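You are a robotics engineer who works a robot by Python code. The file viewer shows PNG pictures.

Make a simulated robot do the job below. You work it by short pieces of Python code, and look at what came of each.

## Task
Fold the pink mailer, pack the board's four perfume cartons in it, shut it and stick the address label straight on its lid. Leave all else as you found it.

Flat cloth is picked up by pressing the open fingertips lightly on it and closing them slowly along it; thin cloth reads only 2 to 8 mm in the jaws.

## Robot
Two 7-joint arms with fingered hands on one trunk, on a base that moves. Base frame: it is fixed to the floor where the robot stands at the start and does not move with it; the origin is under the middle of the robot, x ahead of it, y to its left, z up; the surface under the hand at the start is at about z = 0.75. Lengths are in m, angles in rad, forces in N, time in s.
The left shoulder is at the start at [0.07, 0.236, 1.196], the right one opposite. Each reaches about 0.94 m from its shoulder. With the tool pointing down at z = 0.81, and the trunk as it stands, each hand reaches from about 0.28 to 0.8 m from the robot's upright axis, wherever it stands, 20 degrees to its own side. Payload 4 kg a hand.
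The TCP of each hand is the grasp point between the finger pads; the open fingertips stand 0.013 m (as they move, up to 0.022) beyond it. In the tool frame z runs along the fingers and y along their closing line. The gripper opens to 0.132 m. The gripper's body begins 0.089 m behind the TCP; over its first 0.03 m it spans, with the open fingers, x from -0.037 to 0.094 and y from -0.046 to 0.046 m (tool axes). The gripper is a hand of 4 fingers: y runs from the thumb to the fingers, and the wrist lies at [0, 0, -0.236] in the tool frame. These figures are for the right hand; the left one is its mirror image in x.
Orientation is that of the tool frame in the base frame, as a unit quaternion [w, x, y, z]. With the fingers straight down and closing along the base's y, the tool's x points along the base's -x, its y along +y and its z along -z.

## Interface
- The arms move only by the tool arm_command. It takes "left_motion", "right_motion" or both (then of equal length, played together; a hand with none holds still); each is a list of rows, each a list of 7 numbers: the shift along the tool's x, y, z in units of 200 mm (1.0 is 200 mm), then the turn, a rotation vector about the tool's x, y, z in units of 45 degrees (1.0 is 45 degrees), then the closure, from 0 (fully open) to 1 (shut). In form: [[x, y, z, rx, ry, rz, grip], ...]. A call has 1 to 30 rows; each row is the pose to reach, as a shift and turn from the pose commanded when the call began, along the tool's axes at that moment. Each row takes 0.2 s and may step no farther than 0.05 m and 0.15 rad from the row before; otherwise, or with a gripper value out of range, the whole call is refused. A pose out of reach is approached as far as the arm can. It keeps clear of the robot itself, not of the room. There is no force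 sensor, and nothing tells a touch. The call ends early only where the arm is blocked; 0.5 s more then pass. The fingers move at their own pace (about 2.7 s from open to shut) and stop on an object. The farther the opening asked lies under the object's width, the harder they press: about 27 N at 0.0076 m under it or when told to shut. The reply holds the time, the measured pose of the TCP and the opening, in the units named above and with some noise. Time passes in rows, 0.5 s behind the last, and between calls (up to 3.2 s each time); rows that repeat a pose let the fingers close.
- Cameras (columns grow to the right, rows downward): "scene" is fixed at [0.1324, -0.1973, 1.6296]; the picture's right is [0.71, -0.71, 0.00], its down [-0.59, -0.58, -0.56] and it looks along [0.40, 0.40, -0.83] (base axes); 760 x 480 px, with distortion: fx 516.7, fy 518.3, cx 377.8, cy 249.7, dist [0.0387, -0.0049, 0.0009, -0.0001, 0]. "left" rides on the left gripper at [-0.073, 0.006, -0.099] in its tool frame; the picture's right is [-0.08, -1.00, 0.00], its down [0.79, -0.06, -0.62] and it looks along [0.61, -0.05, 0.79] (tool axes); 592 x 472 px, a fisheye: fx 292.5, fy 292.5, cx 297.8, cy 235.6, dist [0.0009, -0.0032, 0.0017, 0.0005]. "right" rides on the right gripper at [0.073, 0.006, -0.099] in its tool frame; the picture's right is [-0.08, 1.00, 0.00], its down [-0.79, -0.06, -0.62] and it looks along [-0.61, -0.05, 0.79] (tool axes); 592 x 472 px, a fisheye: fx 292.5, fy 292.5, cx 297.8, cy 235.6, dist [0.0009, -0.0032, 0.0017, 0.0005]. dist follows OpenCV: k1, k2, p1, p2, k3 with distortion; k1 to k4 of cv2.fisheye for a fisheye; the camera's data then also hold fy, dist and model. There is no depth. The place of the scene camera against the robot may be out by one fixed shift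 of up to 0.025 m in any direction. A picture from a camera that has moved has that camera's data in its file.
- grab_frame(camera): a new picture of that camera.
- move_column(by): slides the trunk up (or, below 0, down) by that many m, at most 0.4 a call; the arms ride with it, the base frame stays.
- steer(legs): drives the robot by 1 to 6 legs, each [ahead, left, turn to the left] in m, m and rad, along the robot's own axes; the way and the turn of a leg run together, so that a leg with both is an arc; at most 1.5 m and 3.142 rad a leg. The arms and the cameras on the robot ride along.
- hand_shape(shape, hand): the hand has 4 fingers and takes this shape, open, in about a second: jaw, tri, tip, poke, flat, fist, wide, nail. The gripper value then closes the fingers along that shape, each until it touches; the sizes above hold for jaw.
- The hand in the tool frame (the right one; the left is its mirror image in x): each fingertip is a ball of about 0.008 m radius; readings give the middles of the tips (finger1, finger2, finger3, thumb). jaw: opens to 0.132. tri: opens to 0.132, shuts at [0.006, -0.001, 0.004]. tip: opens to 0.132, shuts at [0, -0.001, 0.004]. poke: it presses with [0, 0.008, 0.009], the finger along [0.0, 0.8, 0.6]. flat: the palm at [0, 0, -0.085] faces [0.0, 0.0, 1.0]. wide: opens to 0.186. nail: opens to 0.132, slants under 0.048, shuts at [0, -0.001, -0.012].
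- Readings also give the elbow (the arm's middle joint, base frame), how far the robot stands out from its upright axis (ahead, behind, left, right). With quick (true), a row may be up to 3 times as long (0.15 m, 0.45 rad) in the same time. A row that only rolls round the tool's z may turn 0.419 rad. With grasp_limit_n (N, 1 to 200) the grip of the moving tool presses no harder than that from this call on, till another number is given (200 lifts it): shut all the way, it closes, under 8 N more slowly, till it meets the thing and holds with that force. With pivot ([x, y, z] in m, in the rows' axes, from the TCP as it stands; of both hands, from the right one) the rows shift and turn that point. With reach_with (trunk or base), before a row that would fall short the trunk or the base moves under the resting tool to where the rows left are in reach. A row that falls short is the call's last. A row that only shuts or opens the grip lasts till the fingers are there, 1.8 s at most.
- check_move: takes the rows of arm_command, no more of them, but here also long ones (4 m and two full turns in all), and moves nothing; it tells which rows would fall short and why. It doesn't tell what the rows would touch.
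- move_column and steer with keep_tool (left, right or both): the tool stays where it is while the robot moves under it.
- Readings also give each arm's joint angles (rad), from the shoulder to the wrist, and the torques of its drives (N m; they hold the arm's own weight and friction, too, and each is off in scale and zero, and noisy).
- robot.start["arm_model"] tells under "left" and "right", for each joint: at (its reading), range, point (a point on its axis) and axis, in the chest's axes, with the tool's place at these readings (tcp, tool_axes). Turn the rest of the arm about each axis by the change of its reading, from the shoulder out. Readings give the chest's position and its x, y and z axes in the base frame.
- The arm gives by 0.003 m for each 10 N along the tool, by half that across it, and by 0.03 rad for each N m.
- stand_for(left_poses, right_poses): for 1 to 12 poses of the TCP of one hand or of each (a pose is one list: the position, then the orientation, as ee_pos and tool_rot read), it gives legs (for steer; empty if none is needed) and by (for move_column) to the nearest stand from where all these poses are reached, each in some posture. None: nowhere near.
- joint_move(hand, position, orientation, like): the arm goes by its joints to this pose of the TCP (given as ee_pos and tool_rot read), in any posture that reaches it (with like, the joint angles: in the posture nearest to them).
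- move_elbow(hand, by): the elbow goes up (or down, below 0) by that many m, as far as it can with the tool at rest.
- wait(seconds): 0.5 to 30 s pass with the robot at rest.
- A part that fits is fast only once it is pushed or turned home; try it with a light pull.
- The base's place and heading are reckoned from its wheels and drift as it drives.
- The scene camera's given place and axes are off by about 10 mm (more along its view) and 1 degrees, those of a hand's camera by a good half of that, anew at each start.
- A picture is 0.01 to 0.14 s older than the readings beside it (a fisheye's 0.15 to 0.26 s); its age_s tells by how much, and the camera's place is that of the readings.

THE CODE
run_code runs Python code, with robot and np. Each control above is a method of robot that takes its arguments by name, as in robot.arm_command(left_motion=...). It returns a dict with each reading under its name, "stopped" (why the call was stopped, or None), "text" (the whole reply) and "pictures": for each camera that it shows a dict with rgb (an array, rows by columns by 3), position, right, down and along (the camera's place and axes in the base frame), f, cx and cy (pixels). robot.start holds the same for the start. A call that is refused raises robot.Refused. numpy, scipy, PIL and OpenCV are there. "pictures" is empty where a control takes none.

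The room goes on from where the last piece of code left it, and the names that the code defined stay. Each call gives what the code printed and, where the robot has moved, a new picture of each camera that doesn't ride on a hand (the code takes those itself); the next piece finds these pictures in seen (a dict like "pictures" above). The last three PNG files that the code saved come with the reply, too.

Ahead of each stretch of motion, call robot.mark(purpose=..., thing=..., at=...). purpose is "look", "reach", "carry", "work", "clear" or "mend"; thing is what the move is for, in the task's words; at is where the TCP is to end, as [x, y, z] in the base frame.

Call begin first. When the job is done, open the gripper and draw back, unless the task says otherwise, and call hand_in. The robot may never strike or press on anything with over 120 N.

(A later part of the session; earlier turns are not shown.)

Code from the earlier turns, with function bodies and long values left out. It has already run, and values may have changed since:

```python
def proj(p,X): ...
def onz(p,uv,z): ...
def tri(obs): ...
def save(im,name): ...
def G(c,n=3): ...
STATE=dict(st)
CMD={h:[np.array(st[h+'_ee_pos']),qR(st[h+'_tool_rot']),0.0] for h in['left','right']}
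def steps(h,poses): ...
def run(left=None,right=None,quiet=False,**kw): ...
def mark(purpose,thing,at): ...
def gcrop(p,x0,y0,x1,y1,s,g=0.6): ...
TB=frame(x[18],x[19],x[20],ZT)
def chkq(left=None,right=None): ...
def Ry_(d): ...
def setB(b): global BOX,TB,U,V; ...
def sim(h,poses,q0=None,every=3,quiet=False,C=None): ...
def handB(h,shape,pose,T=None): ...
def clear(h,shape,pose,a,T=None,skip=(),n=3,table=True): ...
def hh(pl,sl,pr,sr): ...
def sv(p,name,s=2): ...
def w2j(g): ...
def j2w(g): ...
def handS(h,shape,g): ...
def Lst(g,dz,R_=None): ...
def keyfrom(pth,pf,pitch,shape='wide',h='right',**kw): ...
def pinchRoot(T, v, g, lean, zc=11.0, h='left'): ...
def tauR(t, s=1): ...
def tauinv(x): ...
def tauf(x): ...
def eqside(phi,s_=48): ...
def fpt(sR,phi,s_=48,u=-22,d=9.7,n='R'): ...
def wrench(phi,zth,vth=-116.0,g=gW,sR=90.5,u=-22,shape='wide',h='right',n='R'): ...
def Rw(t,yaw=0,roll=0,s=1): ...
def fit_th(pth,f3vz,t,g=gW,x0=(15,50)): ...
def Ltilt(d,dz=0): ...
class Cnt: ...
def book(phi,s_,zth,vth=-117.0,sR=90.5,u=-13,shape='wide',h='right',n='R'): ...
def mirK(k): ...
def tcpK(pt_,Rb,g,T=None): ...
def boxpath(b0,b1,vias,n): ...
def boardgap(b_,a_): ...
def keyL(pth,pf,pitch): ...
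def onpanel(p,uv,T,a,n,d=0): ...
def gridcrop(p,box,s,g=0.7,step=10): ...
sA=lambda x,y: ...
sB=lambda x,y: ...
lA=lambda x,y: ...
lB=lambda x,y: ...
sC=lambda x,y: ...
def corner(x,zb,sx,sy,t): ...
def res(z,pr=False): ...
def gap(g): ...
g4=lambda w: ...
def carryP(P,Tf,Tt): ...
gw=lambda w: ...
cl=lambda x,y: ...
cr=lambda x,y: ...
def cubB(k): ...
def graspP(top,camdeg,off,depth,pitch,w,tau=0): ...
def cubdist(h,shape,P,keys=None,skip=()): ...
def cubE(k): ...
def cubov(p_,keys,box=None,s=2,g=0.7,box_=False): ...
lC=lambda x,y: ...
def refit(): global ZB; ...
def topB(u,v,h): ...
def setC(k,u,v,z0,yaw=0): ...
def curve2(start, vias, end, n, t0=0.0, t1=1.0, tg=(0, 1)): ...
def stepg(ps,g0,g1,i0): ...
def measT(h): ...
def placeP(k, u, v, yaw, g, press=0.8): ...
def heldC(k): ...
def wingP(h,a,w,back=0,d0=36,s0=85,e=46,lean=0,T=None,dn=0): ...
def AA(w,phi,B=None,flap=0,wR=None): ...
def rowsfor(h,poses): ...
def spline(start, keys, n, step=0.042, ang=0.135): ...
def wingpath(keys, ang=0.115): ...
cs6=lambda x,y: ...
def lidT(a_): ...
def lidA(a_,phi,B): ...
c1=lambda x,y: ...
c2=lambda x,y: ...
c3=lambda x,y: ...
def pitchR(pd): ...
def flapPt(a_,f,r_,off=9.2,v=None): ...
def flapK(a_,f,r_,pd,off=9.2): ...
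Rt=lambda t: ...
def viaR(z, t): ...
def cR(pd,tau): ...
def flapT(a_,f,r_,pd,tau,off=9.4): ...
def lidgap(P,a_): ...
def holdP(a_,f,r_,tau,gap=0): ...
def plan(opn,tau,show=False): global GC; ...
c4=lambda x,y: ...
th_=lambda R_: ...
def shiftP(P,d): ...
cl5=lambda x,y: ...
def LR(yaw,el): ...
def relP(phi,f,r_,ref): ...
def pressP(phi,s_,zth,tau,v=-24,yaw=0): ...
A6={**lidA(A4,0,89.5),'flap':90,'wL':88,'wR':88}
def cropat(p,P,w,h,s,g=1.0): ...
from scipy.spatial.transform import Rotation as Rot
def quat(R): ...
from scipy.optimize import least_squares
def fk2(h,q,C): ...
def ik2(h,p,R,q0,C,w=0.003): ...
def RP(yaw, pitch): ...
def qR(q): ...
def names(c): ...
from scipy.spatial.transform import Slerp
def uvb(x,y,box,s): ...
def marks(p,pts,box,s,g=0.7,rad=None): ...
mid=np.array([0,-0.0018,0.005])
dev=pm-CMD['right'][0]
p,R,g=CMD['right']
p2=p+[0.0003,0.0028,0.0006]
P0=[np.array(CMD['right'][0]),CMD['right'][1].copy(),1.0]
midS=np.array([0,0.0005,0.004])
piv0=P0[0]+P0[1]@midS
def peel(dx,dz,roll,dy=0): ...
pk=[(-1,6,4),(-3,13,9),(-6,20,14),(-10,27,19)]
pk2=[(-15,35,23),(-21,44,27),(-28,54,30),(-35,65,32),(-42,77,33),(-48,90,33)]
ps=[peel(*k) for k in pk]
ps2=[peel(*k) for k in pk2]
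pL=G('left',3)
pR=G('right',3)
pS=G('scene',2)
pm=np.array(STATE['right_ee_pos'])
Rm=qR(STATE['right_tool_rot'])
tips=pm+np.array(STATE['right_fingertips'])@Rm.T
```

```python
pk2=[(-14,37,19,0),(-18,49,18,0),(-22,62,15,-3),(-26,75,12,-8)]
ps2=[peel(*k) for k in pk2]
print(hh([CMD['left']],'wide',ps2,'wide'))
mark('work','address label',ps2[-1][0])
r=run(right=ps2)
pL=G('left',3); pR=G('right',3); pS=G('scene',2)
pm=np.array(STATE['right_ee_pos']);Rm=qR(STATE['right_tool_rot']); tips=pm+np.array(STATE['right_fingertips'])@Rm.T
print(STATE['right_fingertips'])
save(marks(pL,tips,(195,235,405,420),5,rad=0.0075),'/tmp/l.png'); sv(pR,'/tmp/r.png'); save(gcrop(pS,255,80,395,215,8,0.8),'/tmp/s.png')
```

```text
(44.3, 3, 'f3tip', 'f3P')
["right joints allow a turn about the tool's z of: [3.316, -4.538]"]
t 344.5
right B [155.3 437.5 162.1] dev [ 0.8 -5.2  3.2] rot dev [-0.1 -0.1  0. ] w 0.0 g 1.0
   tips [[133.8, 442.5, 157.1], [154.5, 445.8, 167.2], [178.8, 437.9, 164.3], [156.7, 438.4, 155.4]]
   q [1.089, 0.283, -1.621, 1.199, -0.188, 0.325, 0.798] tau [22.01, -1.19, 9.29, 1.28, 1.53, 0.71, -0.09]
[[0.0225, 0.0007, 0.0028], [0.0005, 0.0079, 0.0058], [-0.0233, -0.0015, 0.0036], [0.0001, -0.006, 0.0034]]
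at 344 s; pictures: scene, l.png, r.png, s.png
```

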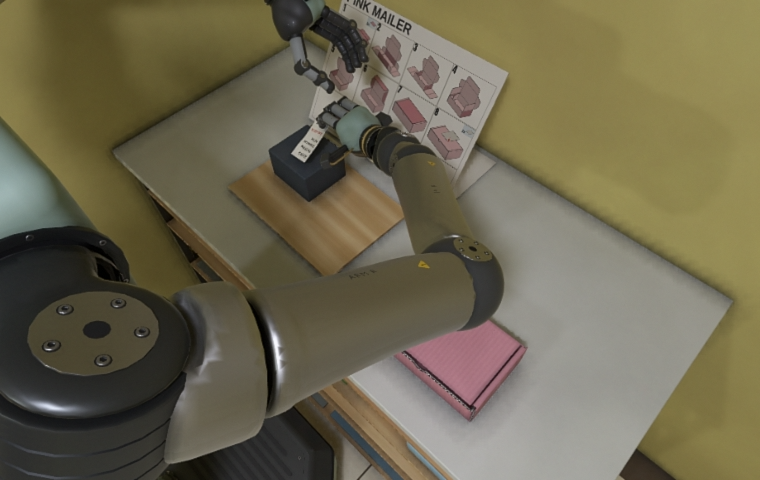

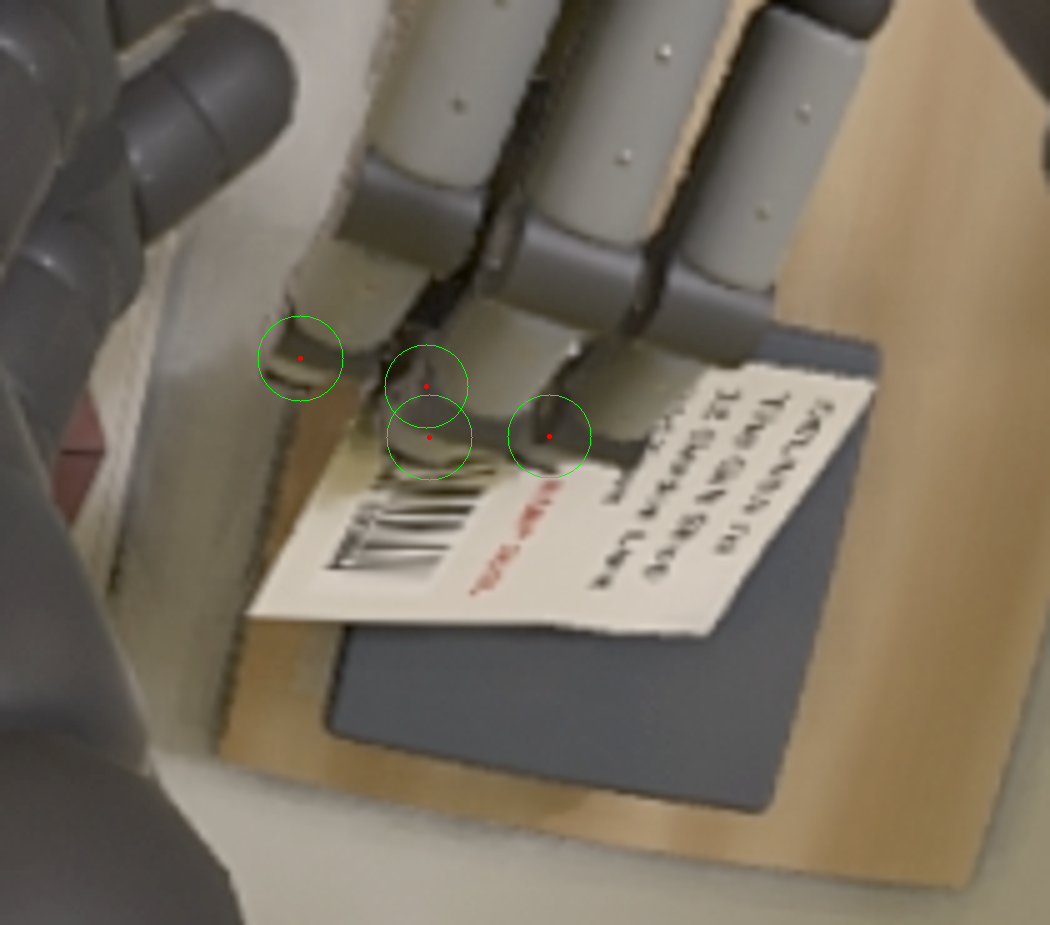

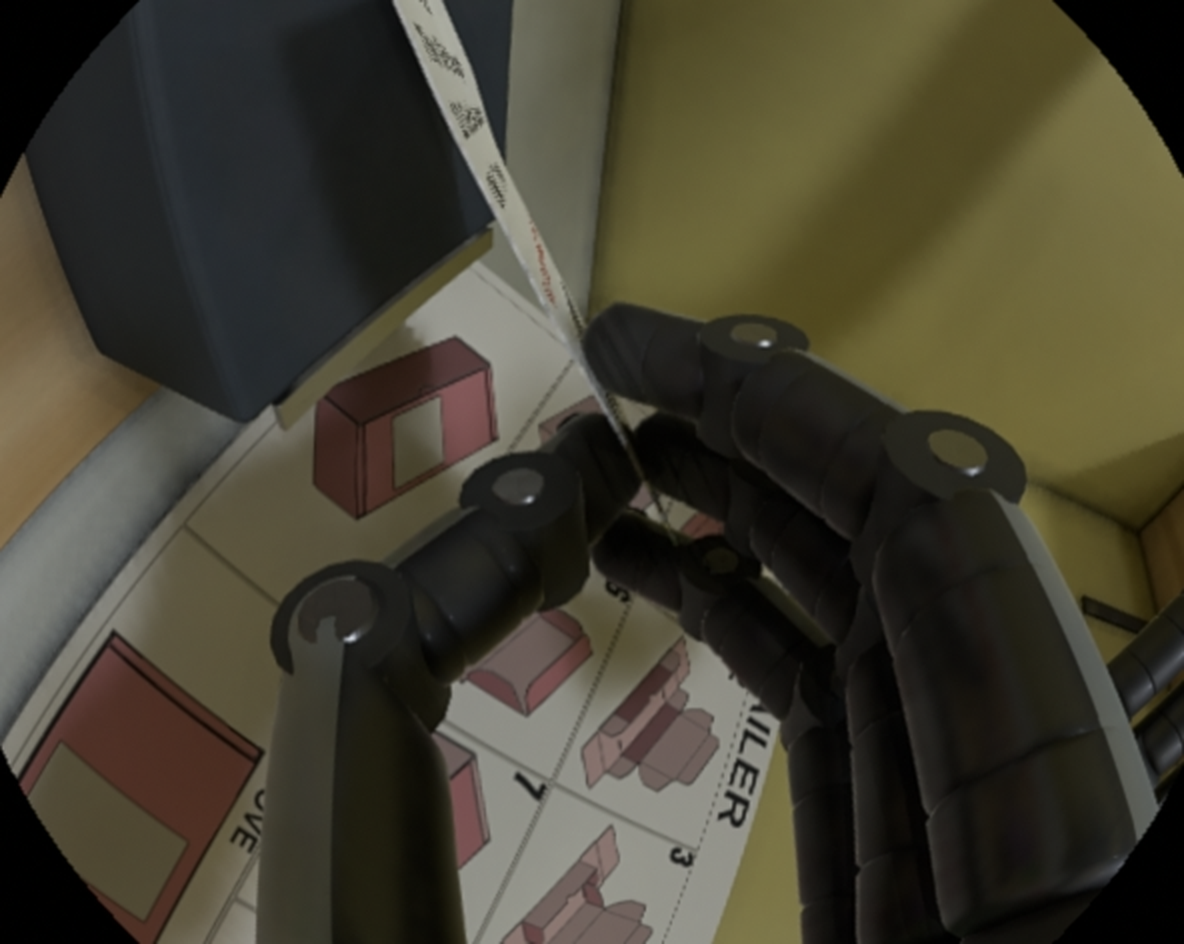

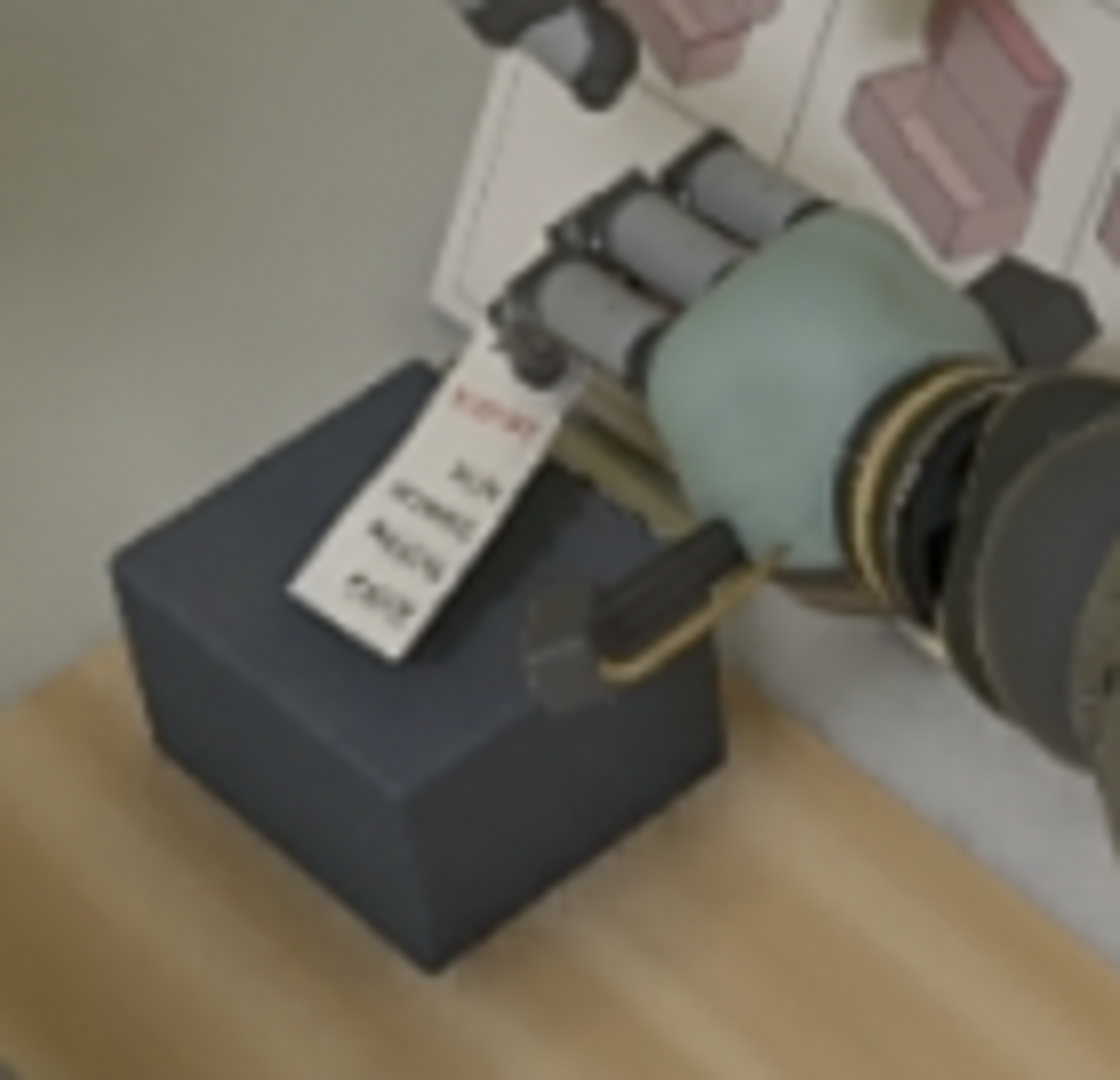

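```python
bL=(195,235,405,420); bS=(255,80,395,215)
cA=tri([(pL,uvb(877,382,bL,5)),(pS,uvb(398,663,bS,8))]); cB=tri([(pL,uvb(708,636,bL,5)),(pS,uvb(287,591,bS,8))])
print(cA,cB)
# plane fit of a rigid 114x76 label: corners in label frame (x toward barcode end, y toward +y)
def labfit(obs,x0,extra=None,verbose=True):
    def f(x):
        R=Rot.from_rotvec(x[3:]).as_matrix(); e=[]
        for p,uv,c in obs: e+=list(np.ravel(proj(p,x[:3]+R@np.array([c[0],c[1],0])/1000))-uv)
        if extra: e+=list(extra(x[:3],R))
        return np.array(e)
    s=least_squares(f,x0); R=Rot.from_rotvec(s.x[3:]).as_matrix()
    if verbose: print('res',np.round(s.fun,1))
    return s.x[:3],R
obs=[(pL,uvb(877,382,bL,5),(-57,-38)),(pL,uvb(708,636,bL,5),(-57,38)),(pL,uvb(247,616,bL,5),(57,38)),(pS,uvb(398,663,bS,8),(-57,-38)),(pS,uvb(287,591,bS,8),(-57,38)),(pR,np.array([682,547])/2-0.25,(57,-38))]
c_,R_=labfit(obs,np.array([0.585,0.42,0.87,-0.4,-0.4,0]))
for c in [(-57,-38),(-57,38),(57,38),(57,-38)]: print(c,np.round(c_+R_@np.array([*c,0])/1000,4))
print('in tool',np.round(Rm.T@(c_-pm)*1000,1),np.round(Rm.T@R_,2))
print('tips in label',np.round((tips-c_)@R_*1000,1))
```

```text
(array([0.5258, 0.3888, 0.8692]), [array([1. , 1.5]), array([1. , 0.2])]) (array([0.5413, 0.4561, 0.8345]), [array([0.9, 1.6]), array([1. , 0.3])])
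res [ 1.4  2.1 -0.5 -0.7  0.8  1.9  0.7 -0.1  2.6  0.5 -0.4  0.7]
(-57, -38) [0.5254 0.3892 0.8699]
(-57, 38) [0.5434 0.4537 0.8339]
(57, 38) [0.6425 0.4575 0.8902]
(57, -38) [0.6245 0.3931 0.9263]
in tool [ 42.9 -17.5  25.8] [[-0.94 -0.04  0.33]
 [ 0.33 -0.15  0.93]
 [ 0.01  0.99  0.16]]
tips in label [[ 25.1 -24.5   6.7]
 [ 48.2 -21.7   6.7]
 [ 67.6 -21.4 -10.2]
 [ 44.  -22.   -6.8]]
at 344 s; pictures: none, as the robot has not moved
```

```python
pk3=[(-28,82,7,-11),(-31,88,1,-18),(-35,92,-5,-32),(-40,94,-10,-55)]
ps3=[peel(*k) for k in pk3]
print(hh([CMD['left']],'wide',ps3,'wide'),steps('right',ps3))
for P in ps3: print(hh([CMD['left']],'wide',[P],'wide'))
```

```text
(34.0, 1, 'f3tip', 'f3P') (np.float64(0.02360427390305827), np.float64(0.10471975511965982))
(37.9, 0, 'f3tip', 'f3P')
(34.0, 0, 'f3tip', 'f3P')
(34.6, 0, 'f3tip', 'f3P')
(42.9, 0, 'thtip', 'f1P')
at 344 s; pictures: none, as the robot has not moved
```

```python
mark('carry','address label',[0.507,-0.065,0.86])
r=run(right=ps3)
pL=G('left',3); pR=G('right',3); pS=G('scene',3)
pm=np.array(STATE['right_ee_pos']);Rm=qR(STATE['right_tool_rot']); tips=pm+np.array(STATE['right_fingertips'])@Rm.T
print(STATE['right_fingertips'])
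bL=(215,185,435,400); bS=(255,80,395,215)
save(marks(pL,tips,bL,5,rad=0.0075),'/tmp/l.png'); sv(pR,'/tmp/r.png'); save(gcrop(pS,*bS,8,0.8),'/tmp/s.png')
```

```text
["right joints allow a turn about the tool's z of: [2.793, -4.887]"]
t 345.8
right B [140.6 392.9 179.2] dev [-0.5 -2.7  1.1] rot dev [ 0.5  0.  -0.1] w 0.0 g 1.0
   tips [[118.8, 398.0, 182.7], [141.8, 401.2, 184.3], [163.2, 393.3, 172.4], [139.4, 393.9, 172.5]]
   q [1.119, 0.368, -1.529, 1.227, -0.426, 0.471, 1.079] tau [22.98, -0.43, 8.97, 2.48, 1.37, 0.81, 0.12]
[[0.0225, 0.0007, 0.0028], [0.0005, 0.0079, 0.0058], [-0.0233, -0.0015, 0.0036], [0.0001, -0.006, 0.0034]]
at 346 s; pictures: scene, l.png, r.png, s.png
```

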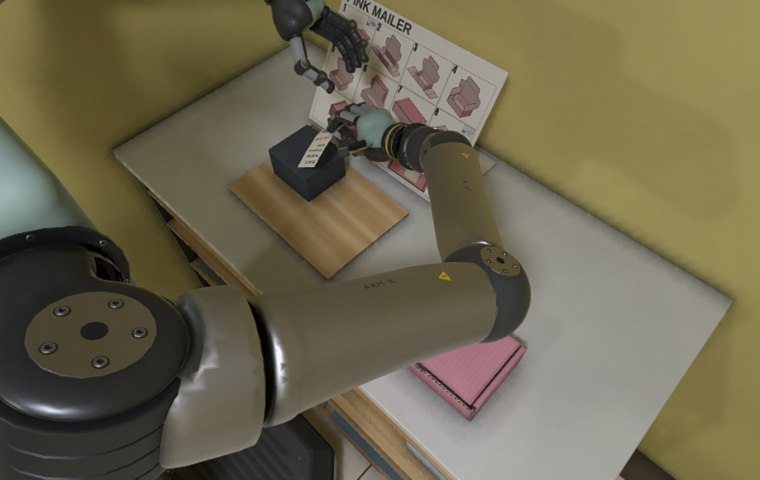

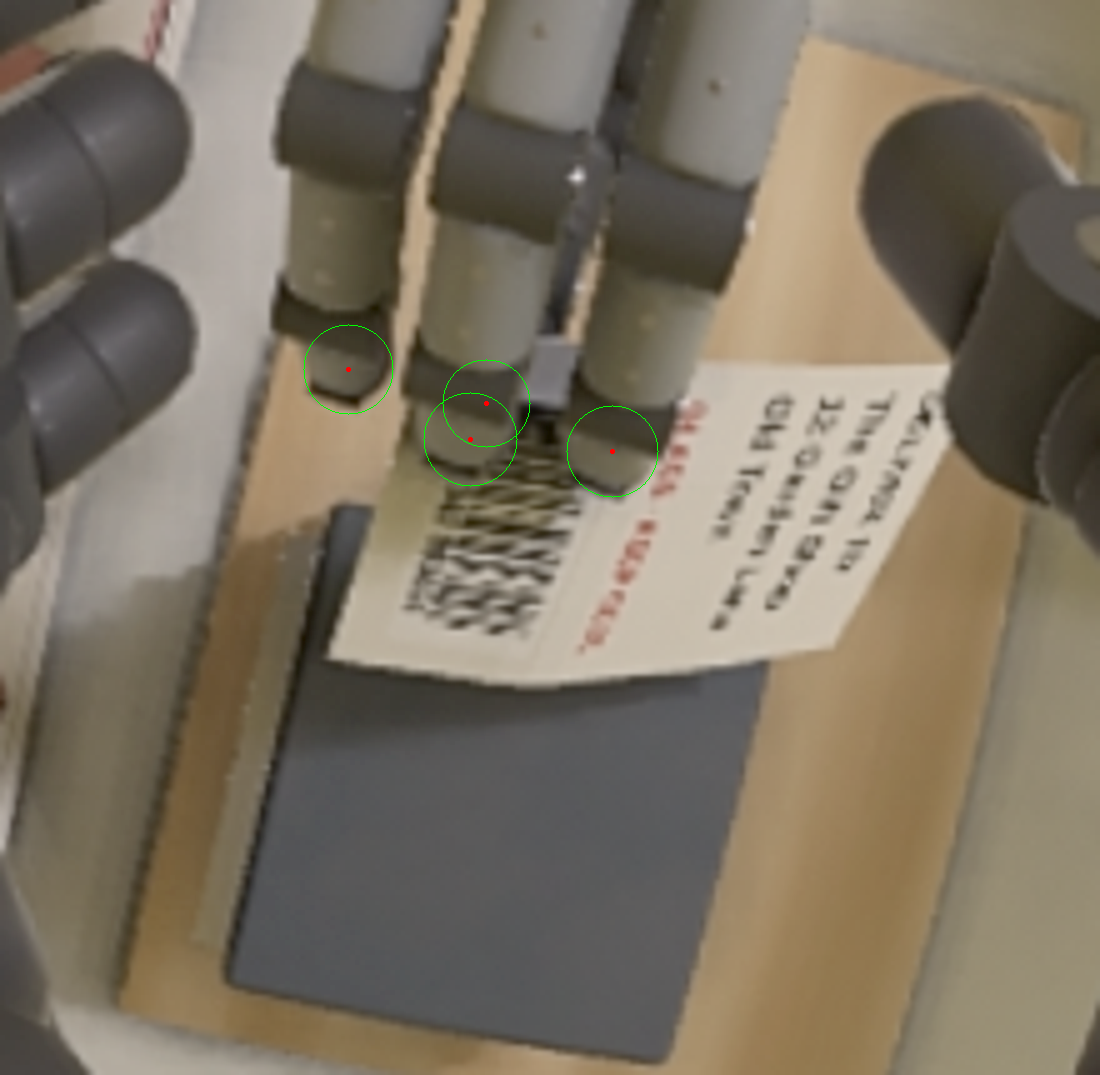

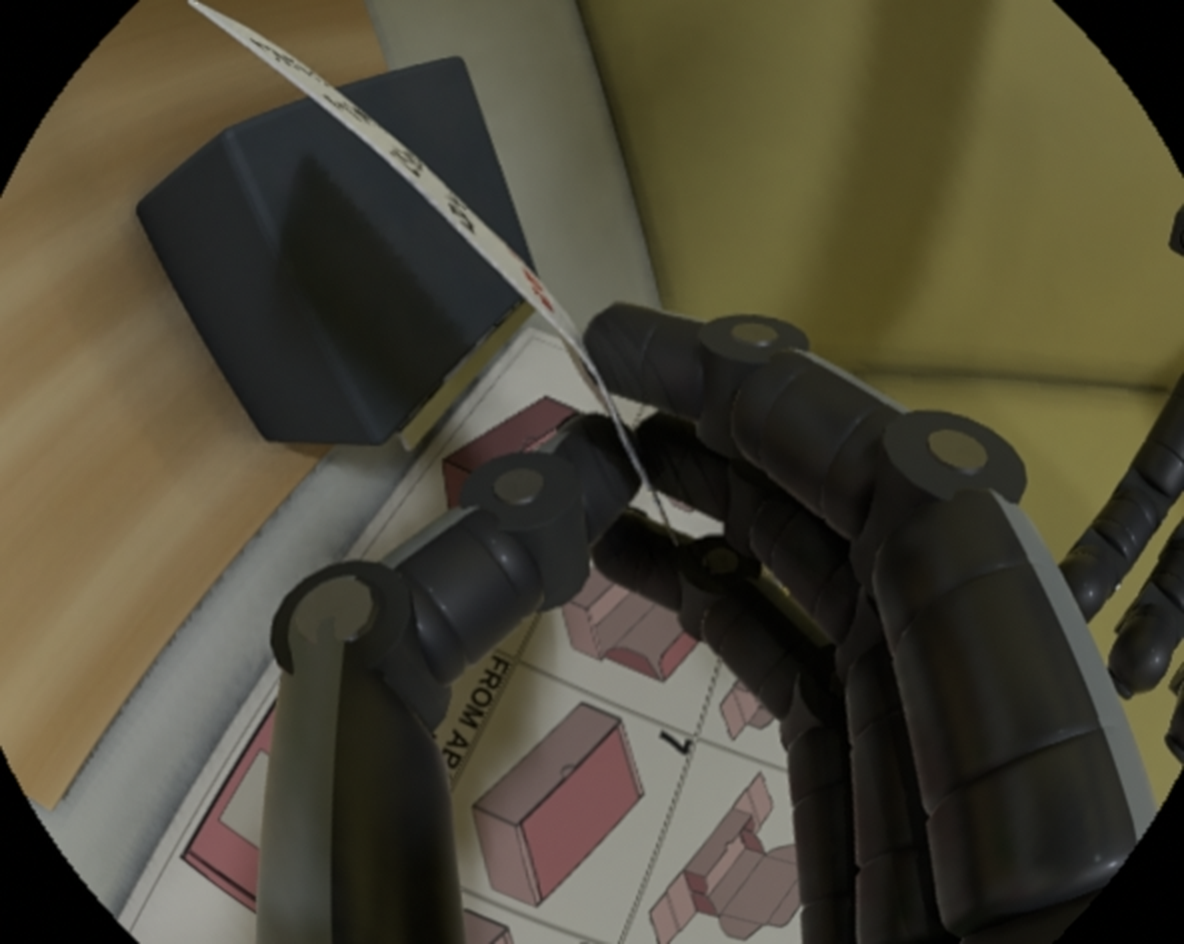

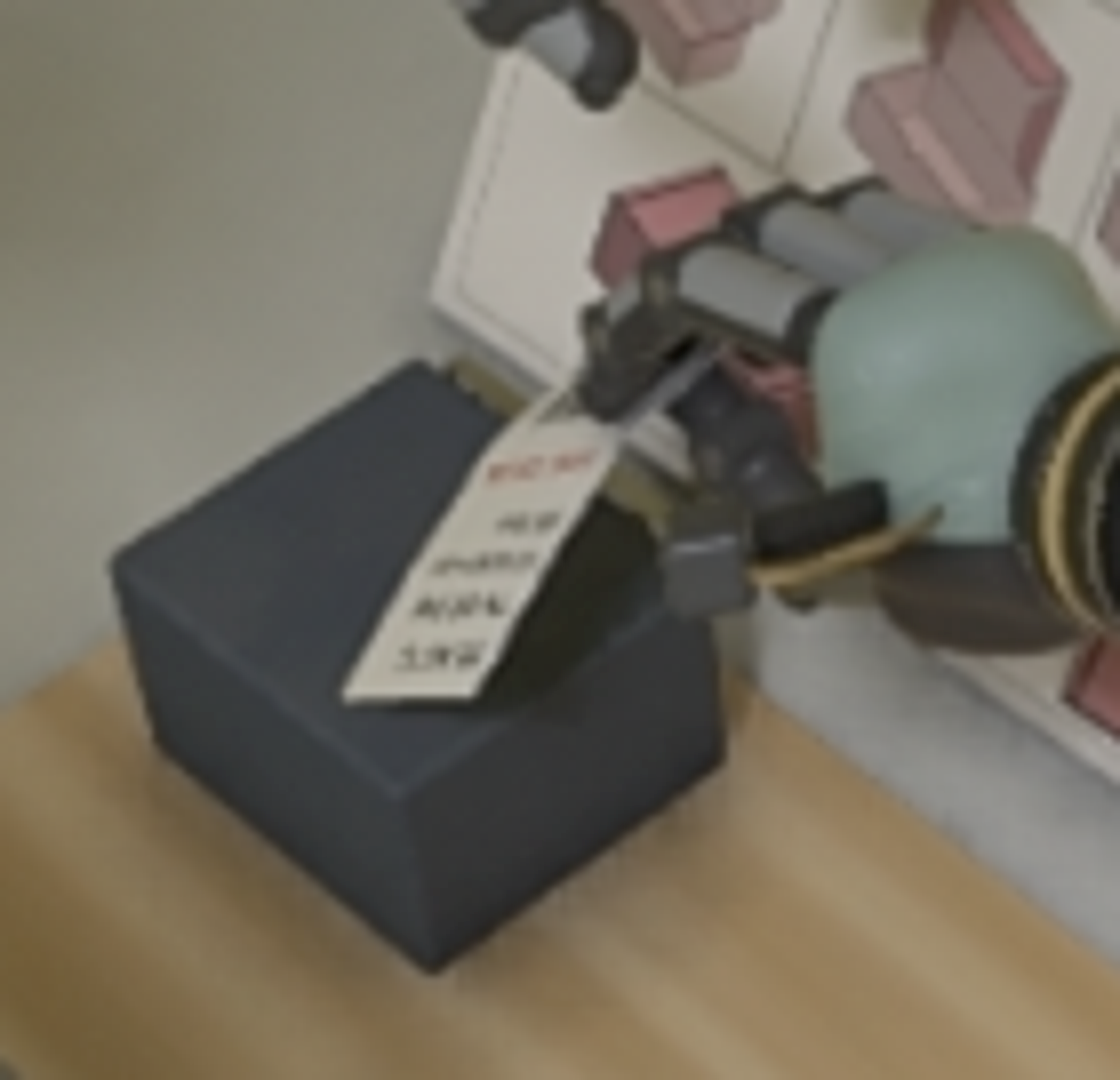

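```python
cB=tri([(pL,uvb(833,648,bL,5)),(pS,uvb(343,701,bS,8))]); print(cB)
cB2=tri([(pL,uvb(833,648,bL,5)),(pS,uvb(343,701,bS,8)),(pR,np.array([190,2])/2-0.25)]); print(cB2)
cA=tri([(pL,uvb(985,362,bL,5)),(pS,uvb(474,697,bS,8))]); print(cA)
# corner at the barcode end, far side: on the left camera's ray, 61 mm from the pinch
pin=(tips[1]+tips[3])/2
def onsphere(p,uv,c,r):
    o=p['position']; d=np.ravel(onz(p,uv,0.8))-o; d/=np.linalg.norm(d); b=d@(c-o); D=b*b-((c-o)@(c-o)-r*r)
    return o+d*(b+np.sqrt(max(D,0)))
cC=onsphere(pL,uvb(327,659,bL,5),pin,0.061); print(cC,pin,np.linalg.norm(cC-cB[0]),np.linalg.norm(cA[0]-cB[0]),np.linalg.norm(pin-cB[0]),np.linalg.norm(pin-cA[0]))
cK=onsphere(pL,uvb(535,688,bL,5),pin,np.hypot(0.060,0.027)); print(cK,np.linalg.norm(cK-cC),np.linalg.norm(cK-cB[0]))
print(np.ravel(proj(pS,cC)),np.ravel(proj(pS,cK)),uvb(495,425,bS,8))
for nm_,c in [('A',cA[0]),('B',cB[0]),('K',cK),('C',cC)]: print(nm_,np.round((c-pin)*1000,1),np.round(Rm.T@(c-pin)*1000,1))
save(gcrop(pR,60,0,360,290,4,0.7),'/tmp/r.png')
```

```text
(array([0.5106, 0.3914, 0.8653]), [array([1.4, 2.2]), array([1.5, 0.3])])
(array([0.501 , 0.3815, 0.8655]), [array([11.3, -5.3]), array([1.1, 5.5]), array([39.5, 15.8])])
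(array([0.5078, 0.3324, 0.9131]), [array([1.7, 2.4]), array([1.5, 0.2])])
[0.6187 0.4085 0.8939] [0.6036 0.3619 0.9303] 0.11320505598742846 0.07592619737871312 0.11728258260535279 0.10178473498609616
[0.5787 0.4066 0.8888] 0.04035252229991492 0.07372252340773959
[331.7494 124.0631] [318.0109 136.759 ] [316.4375 132.6875]
A [-95.9 -29.5 -17.2] [ 87.8 -45.7 -23.9]
B [-93.1  29.4 -65. ] [ 82.9 -67.1  48.8]
K [-24.9  44.6 -41.4] [ 21.9 -26.4  56.2]
C [ 15.1  46.6 -36.4] [-16.2 -13.   57.4]
at 346 s; pictures: r.png
```

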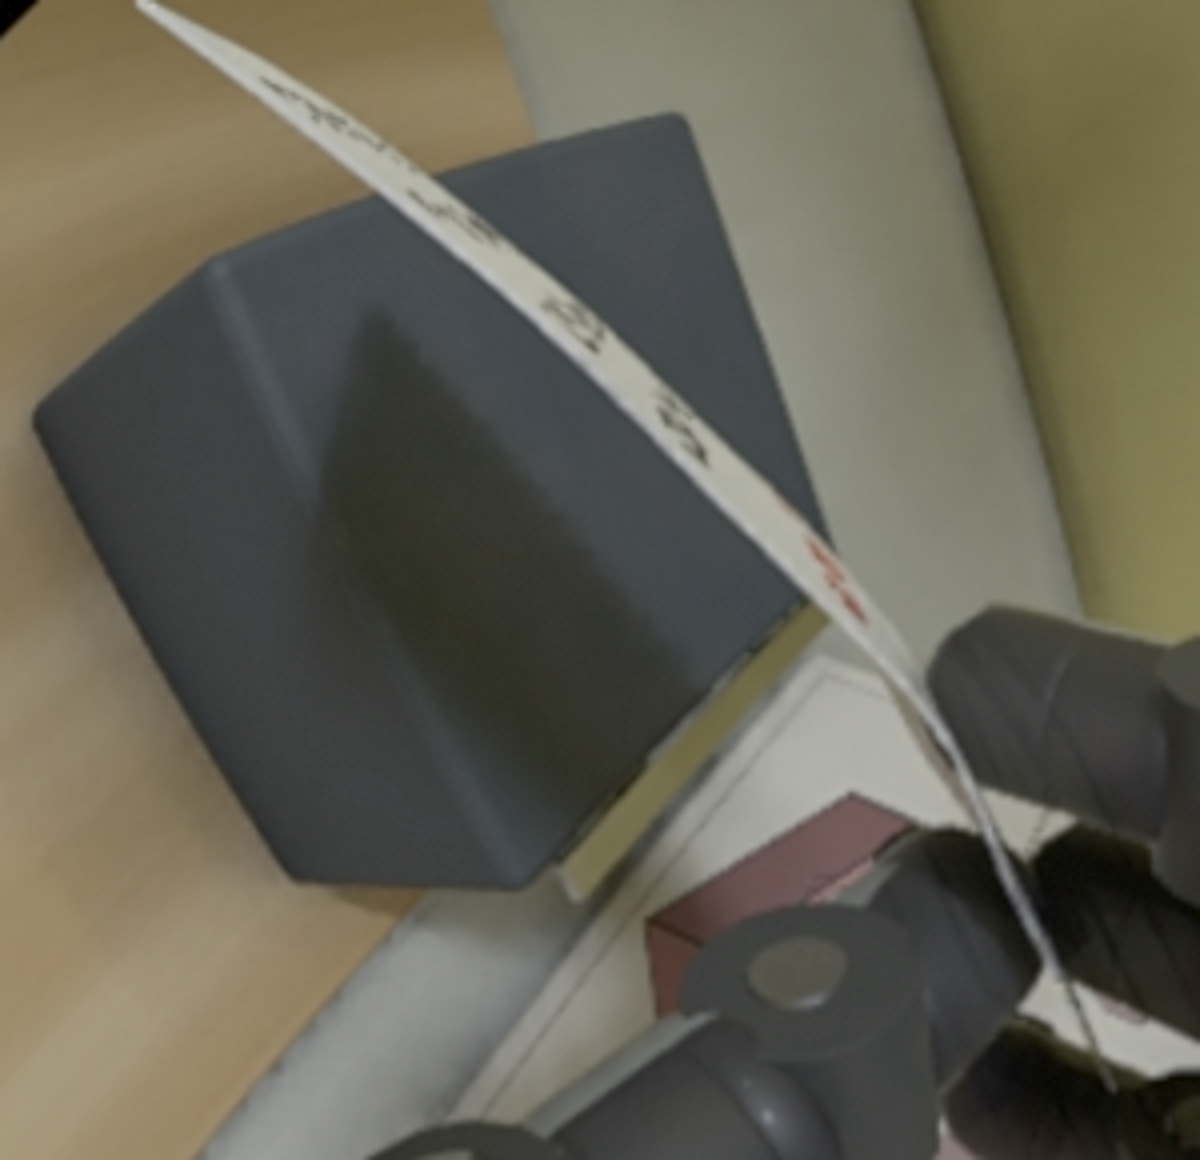

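```python
print(BOX,TB)
LT={k:Rm.T@(c-pm) for k,c in [('A',cA[0]),('B',cB[0]),('K',cK),('C',cC),('P',pin)]}   # label points in the right tool frame
def frame3(e1,v):
    e1=e1/np.linalg.norm(e1); e2=v-e1*(v@e1); e2/=np.linalg.norm(e2); return np.c_[e1,e2,np.cross(e1,e2)]
def handR(phi,slope,yaw=0,LT_=None):
    L_=LT_ or LT
    Ft=frame3(L_['C']-L_['B'],L_['P']-L_['B'])
    ph,sl=np.radians([phi,slope])
    Fb=frame3(np.array([np.cos(sl),0,np.sin(sl)]),np.array([0,-np.cos(ph),np.sin(ph)]))
    return TB[:3,:3]@Rot.from_rotvec([0,0,np.radians(yaw)]).as_matrix()@Fb@Ft.T
def W(b): return TB[:3,3]+TB[:3,:3]@np.array(b,float)/1000
def Bc(w): return (np.array(w)-TB[:3,3])@TB[:3,:3]*1000
for phi in [36,42,48]:
    Rh=handR(phi,3); P=(W([-57,16,65])-Rh@LT['B'],Rh,1.0)
    print(phi,'z',np.round(Rh[:,2],2),'y',np.round(Rh[:,1],2),{k:np.round(Bc(P[0]+Rh@v)).tolist() for k,v in LT.items()},clear('right','wide',P,A6,n=2))
def Lpress(el,w,tipB,yaw=0,lift=0):
    # left hand: f3 tip and thumb tip level, on a line along u; tipB is their middle
    g=gw(w); f3=np.array([0.023,w/2000+0.0075,0.006]); th=np.array([0,-(w/2000+0.0095),0.0032])
    Ft=frame3(f3-th,np.array([0,0,1.]))
    e=np.radians(el); Fb=frame3(np.array([1.,0,0]),np.array([0,-np.cos(e),-np.sin(e)]))
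    R=TB[:3,:3]@Rot.from_rotvec([0,0,np.radians(yaw)]).as_matrix()@Fb@Ft.T
    return (W(tipB)-R@((f3+th)/2),R,g)
PL=Lpress(38,32,[-20,6,72.5]); print(np.round(PL[1],2),clear('left','wide',PL,A6,n=3))
Rh=handR(44,3); PRr=(W([-57,16,65])-Rh@LT['B'],Rh,1.0)
print(hh([PL],'wide',[PRr],'wide'))
def camAt(h,P,ref):
    Rn=qR(STATE[h+'_tool_rot']); pn=np.array(STATE[h+'_ee_pos']); D=P[1]@Rn.T
    c=dict(ref); c['position']=P[0]+D@(np.array(ref['position'])-pn)
    for k in ['right','down','along']: c[k]=D@np.array(ref[k])
    return c
PLr=Lpress(38,32,[-20,112,105]); cm=camAt('left',PLr,pL)
for b in [(-57,16,80),(0,16,86),(57,16,86),(46,-27,125),(-57,-40,125),(-68,97,65),(68,97,65),(-68,-97,65),(68,-97,65)]: print(b,np.round(np.ravel(proj(cm,W(b)))*2))
```

```text
[ 0.4613 -0.035  -0.2504] [[ 1.      0.0044  0.      0.4613]
 [-0.0044  1.     -0.     -0.035 ]
 [-0.      0.      1.      0.7519]
 [ 0.      0.      0.      1.    ]]
36 z [ 0.1   0.95 -0.29] y [0.43 0.22 0.87] {'A': [-59.0, -47.0, 107.0], 'B': [-57.0, 16.0, 65.0], 'K': [16.0, 20.0, 74.0], 'C': [56.0, 16.0, 71.0], 'P': [42.0, -32.0, 105.0]} [('lid', (4.6, 'thP')), ('wR', (7.4, 'thP'))]
42 z [ 0.1   0.92 -0.39] y [0.44 0.31 0.84] {'A': [-59.0, -43.0, 113.0], 'B': [-57.0, 16.0, 65.0], 'K': [16.0, 20.0, 74.0], 'C': [56.0, 16.0, 71.0], 'P': [42.0, -28.0, 110.0]} [('lid', (15.6, 'thP')), ('wR', (18.3, 'thP'))]
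48 z [ 0.1   0.87 -0.48] y [0.44 0.4  0.81] {'A': [-59.0, -37.0, 119.0], 'B': [-57.0, 16.0, 65.0], 'K': [16.0, 21.0, 74.0], 'C': [56.0, 16.0, 71.0], 'P': [41.0, -24.0, 115.0]} [('lid', (26.2, 'thP')), ('wR', (29.3, 'thP'))]
[[ 0.43  0.9   0.05]
 [ 0.57 -0.23 -0.79]
 [-0.7   0.36 -0.61]] [('lid', (-1.7, 'thtip')), ('flap', (11.8, 'thD')), ('F', (17.3, 'thM'))]
(9.8, 0, 'f1M', 'f1tip')
(-57, 16, 80) [707. 181.]
(0, 16, 86) [538. 226.]
(57, 16, 86) [395. 288.]
(46, -27, 125) [358. 132.]
(-57, -40, 125) [632. -11.]
(-68, 97, 65) [822. 414.]
(68, 97, 65) [421. 522.]
(-68, -97, 65) [662.  28.]
(68, -97, 65) [400. 136.]
at 346 s; pictures: none, as the robot has not moved
```

```python
Rh=handR(44,3); hov=(W([-57,16,65+22])-Rh@LT['B'],Rh,1.0)
p,R,g=CMD['right']; sl_=Slerp([0,1],Rot.from_matrix([R,Rh]))
keys=[(np.array([0.575,0.24,0.935]),sl_(0.4).as_matrix(),1.0),(np.array([0.525,0.05,0.915]),sl_(0.9).as_matrix(),1.0),hov]
psR=spline((p,R,1.0),keys,15); psR=psR+[psR[-1]]*1
PLr=Lpress(36,26,[-24,114,105])
p,R,g=CMD['left']; sl_=Slerp([0,1],Rot.from_matrix([R,PLr[1]]))
keys=[(np.array([0.555,0.30,1.01]),sl_(0.35).as_matrix(),g),(np.array([0.48,0.18,0.92]),sl_(0.8).as_matrix(),g),PLr]
psL=[(p,R,g)]*3+spline((p,R,g),keys,13)
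psL=[(a,b,g if i<4 else PLr[2]) for i,(a,b,c) in enumerate(psL)]
print(len(psR),len(psL),steps('right',psR),steps('left',psL),chkq(left=psL,right=psR))
print(hh(psL,'wide',psR,'wide'))
for i in range(0,16):
    P=psR[i]; pts=np.array([P[0]+P[1]@v for v in LT.values()])*1000
    S,rad,N_=handB('left','wide',psL[i],np.eye(4))
    print(i,np.round(P[0],3),'label low',np.round(pts[np.argmin(pts[:,2])]),'label-L',round(min((np.linalg.norm(S-q_,axis=1)-rad).min() for q_ in pts)),clear('left','wide',psL[i],A6,n=1),cubdist('left','wide',psL[i],['disp']))
o_=sim('left',psL,every=5); o_=sim('right',psR,every=5)
```

```text
16 16 (np.float64(0.029726805810642614), np.float64(0.025172274392108875)) (np.float64(0.029479843240210024), np.float64(0.0724597591184531)) every row is in reach
(48.8, 0, 'thtip', 'f1P')
0 [0.597 0.331 0.932] label low [503. 366. 868.] label-L 107 [('table', (269.2, 'f3tip'))] [('disp', (188.8, 'f3tip'))]
1 [0.59  0.303 0.934] label low [496. 339. 871.] label-L 113 [('table', (269.2, 'f3tip'))] [('disp', (188.8, 'f3tip'))]
2 [0.583 0.274 0.935] label low [488. 311. 874.] label-L 123 [('table', (269.2, 'f3tip'))] [('disp', (188.8, 'f3tip'))]
3 [0.576 0.245 0.935] label low [481. 284. 876.] label-L 120 [('table', (258.1, 'f3tip'))] [('disp', (178.4, 'f3tip'))]
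4 [0.569 0.217 0.935] label low [473. 257. 877.] label-L 119 [('table', (244.9, 'f3tip'))] [('disp', (170.2, 'f3tip'))]
5 [0.561 0.188 0.933] label low [465. 229. 877.] label-L 115 [('table', (231.9, 'f3tip'))] [('disp', (165.0, 'f3tip'))]
6 [0.553 0.16  0.93 ] label low [457. 202. 875.] label-L 110 [('table', (217.6, 'f3tip'))] [('disp', (162.0, 'f3tip'))]
7 [0.546 0.131 0.927] label low [449. 174. 873.] label-L 106 [('table', (202.3, 'f3tip'))] [('disp', (162.3, 'f3tip'))]
8 [0.538 0.103 0.923] label low [441. 147. 871.] label-L 103 [('table', (186.6, 'f3tip'))] [('disp', (152.4, 'conn'))]
9 [0.531 0.074 0.919] label low [433. 120. 868.] label-L 102 [('table', (171.1, 'f3tip'))] [('disp', (142.4, 'conn'))]
10 [0.524 0.046 0.914] label low [427.  93. 865.] label-L 100 [('sL', (150.8, 'thtip'))] [('disp', (138.3, 'conn'))]
11 [0.518 0.018 0.909] label low [420.  65. 860.] label-L 99 [('sL', (124.8, 'thtip'))] [('disp', (141.1, 'conn'))]
12 [ 0.512 -0.01   0.902] label low [415.  37. 854.] label-L 99 [('sL', (98.9, 'thtip'))] [('disp', (147.2, 'conn'))]
13 [ 0.507 -0.039  0.895] label low [409.   9. 847.] label-L 101 [('rL', (73.4, 'thtip'))] [('disp', (155.7, 'conn'))]
14 [ 0.502 -0.067  0.887] label low [404. -19. 839.] label-L 104 [('rL', (49.3, 'thtip'))] [('disp', (167.6, 'wrist'))]
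15 [ 0.502 -0.067  0.887] label low [404. -19. 839.] label-L 81 [('rL', (30.1, 'thtip'))] [('disp', (173.2, 'wrist'))]
0 [ 1.27  0.88 -1.19  1.57 -1.08  0.37  2.48] 0.0 elbow [0.31 0.71 1.24]
5 [ 1.09  0.89 -1.14  1.78 -0.95  0.24  2.35] 0.0 elbow [0.29 0.71 1.2 ]
10 [ 0.86  0.73 -1.17  1.86 -0.81 -0.01  2.08] 0.0 elbow [0.29 0.67 1.13]
15 [ 0.72  0.46 -1.25  1.75 -0.69 -0.22  1.82] 0.0 elbow [0.3  0.59 1.06]
0 [ 1.1   0.43 -1.5   1.29 -0.45  0.46  1.08] 0.0 elbow [ 0.37 -0.13  1.15]
5 [ 1.01  0.8  -1.39  1.54 -0.54  0.51  1.09] 0.0 elbow [ 0.3  -0.24  1.16]
10 [ 0.91  1.07 -1.35  1.56 -0.59  0.7   1.02] 0.0 elbow [ 0.23 -0.3   1.18]
15 [ 0.9   1.15 -1.4   1.35 -0.69  0.94  0.82] 0.0 elbow [ 0.21 -0.32  1.2 ]
at 346 s; pictures: scene
```

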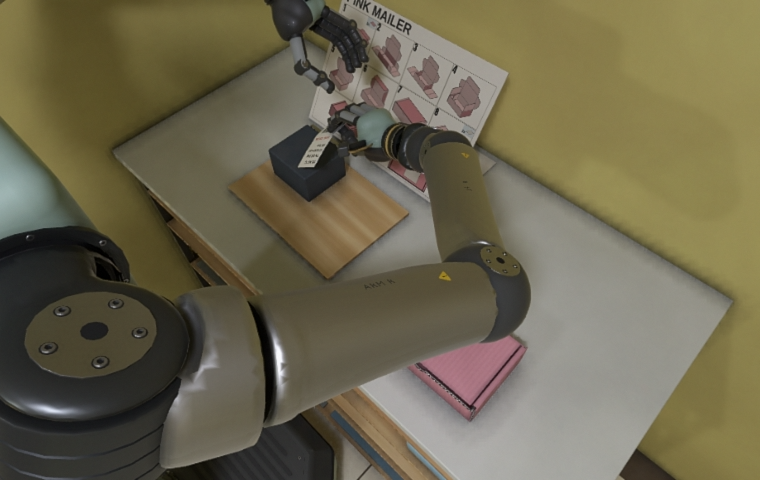

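```python
hov=(W([-57,16,65+28])-Rh@LT['B'],Rh,1.0)
p,R,g=CMD['right']; sl_=Slerp([0,1],Rot.from_matrix([R,Rh]))
keys=[(np.array([0.575,0.24,0.935]),sl_(0.4).as_matrix(),1.0),(np.array([0.525,0.05,0.92]),sl_(0.9).as_matrix(),1.0),hov]
dense=[(p,R,1.0)]+spline((p,R,1.0),keys,160)
w_=np.array([0.6]+[1]*12+[0.75,0.5,0.25]); idx=np.round(np.cumsum(w_)/w_.sum()*160).astype(int)
psR=[dense[i] for i in idx]
print(steps('right',psR),hh(psL,'wide',psR,'wide'))
mark('carry','address label',hov[0])
r=run(left=psL,right=psR)
pL=G('left',4); pR=G('right',4); pS=G('scene',3)
sv(pL,'/tmp/l.png'); sv(pR,'/tmp/r.png'); save(gcrop(pS,350,250,550,440,5,0.8),'/tmp/s.png')
```

```text
(np.float64(0.033266277144438035), np.float64(0.028275905148470094)) (45.4, 0, 'thtip', 'f1P')
["left joints allow a turn about the tool's z of: [5.411, -1.571]", "right joints allow a turn about the tool's z of: [2.618, -4.538]"]
t 350.1
left B [-27.7 108.6 114.1] dev [ 1.1 -2.7 -2. ] rot dev [ 0.3  0.2 -0.2] w 0.0248 g 0.869
   tips [[-20.9, 87.1, 135.1], [-10.4, 99.4, 119.2], [0.9, 112.4, 103.1], [-46.6, 111.0, 102.1]]
   q [0.857, 0.478, -1.438, 1.752, -0.564, -0.162, 1.911] tau [14.93, -0.58, 7.28, 5.59, 1.34, 0.43, -0.03]
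right B [ 38.8 -36.8 141.5] dev [-2.3 -5.2  0.8] rot dev [ 0.6 -0.2 -0.1] w 0.0 g 1.0
   tips [[18.5, -26.8, 148.1], [42.4, -30.0, 145.6], [59.0, -40.0, 129.3], [35.9, -36.0, 133.9]]
   q [1.011, 1.19, -1.58, 1.396, -0.536, 0.967, 0.923] tau [14.47, 8.67, 9.07, 0.37, 0.91, 0.91, -0.02]
at 350 s; pictures: scene, l.png, r.png, s.png
```

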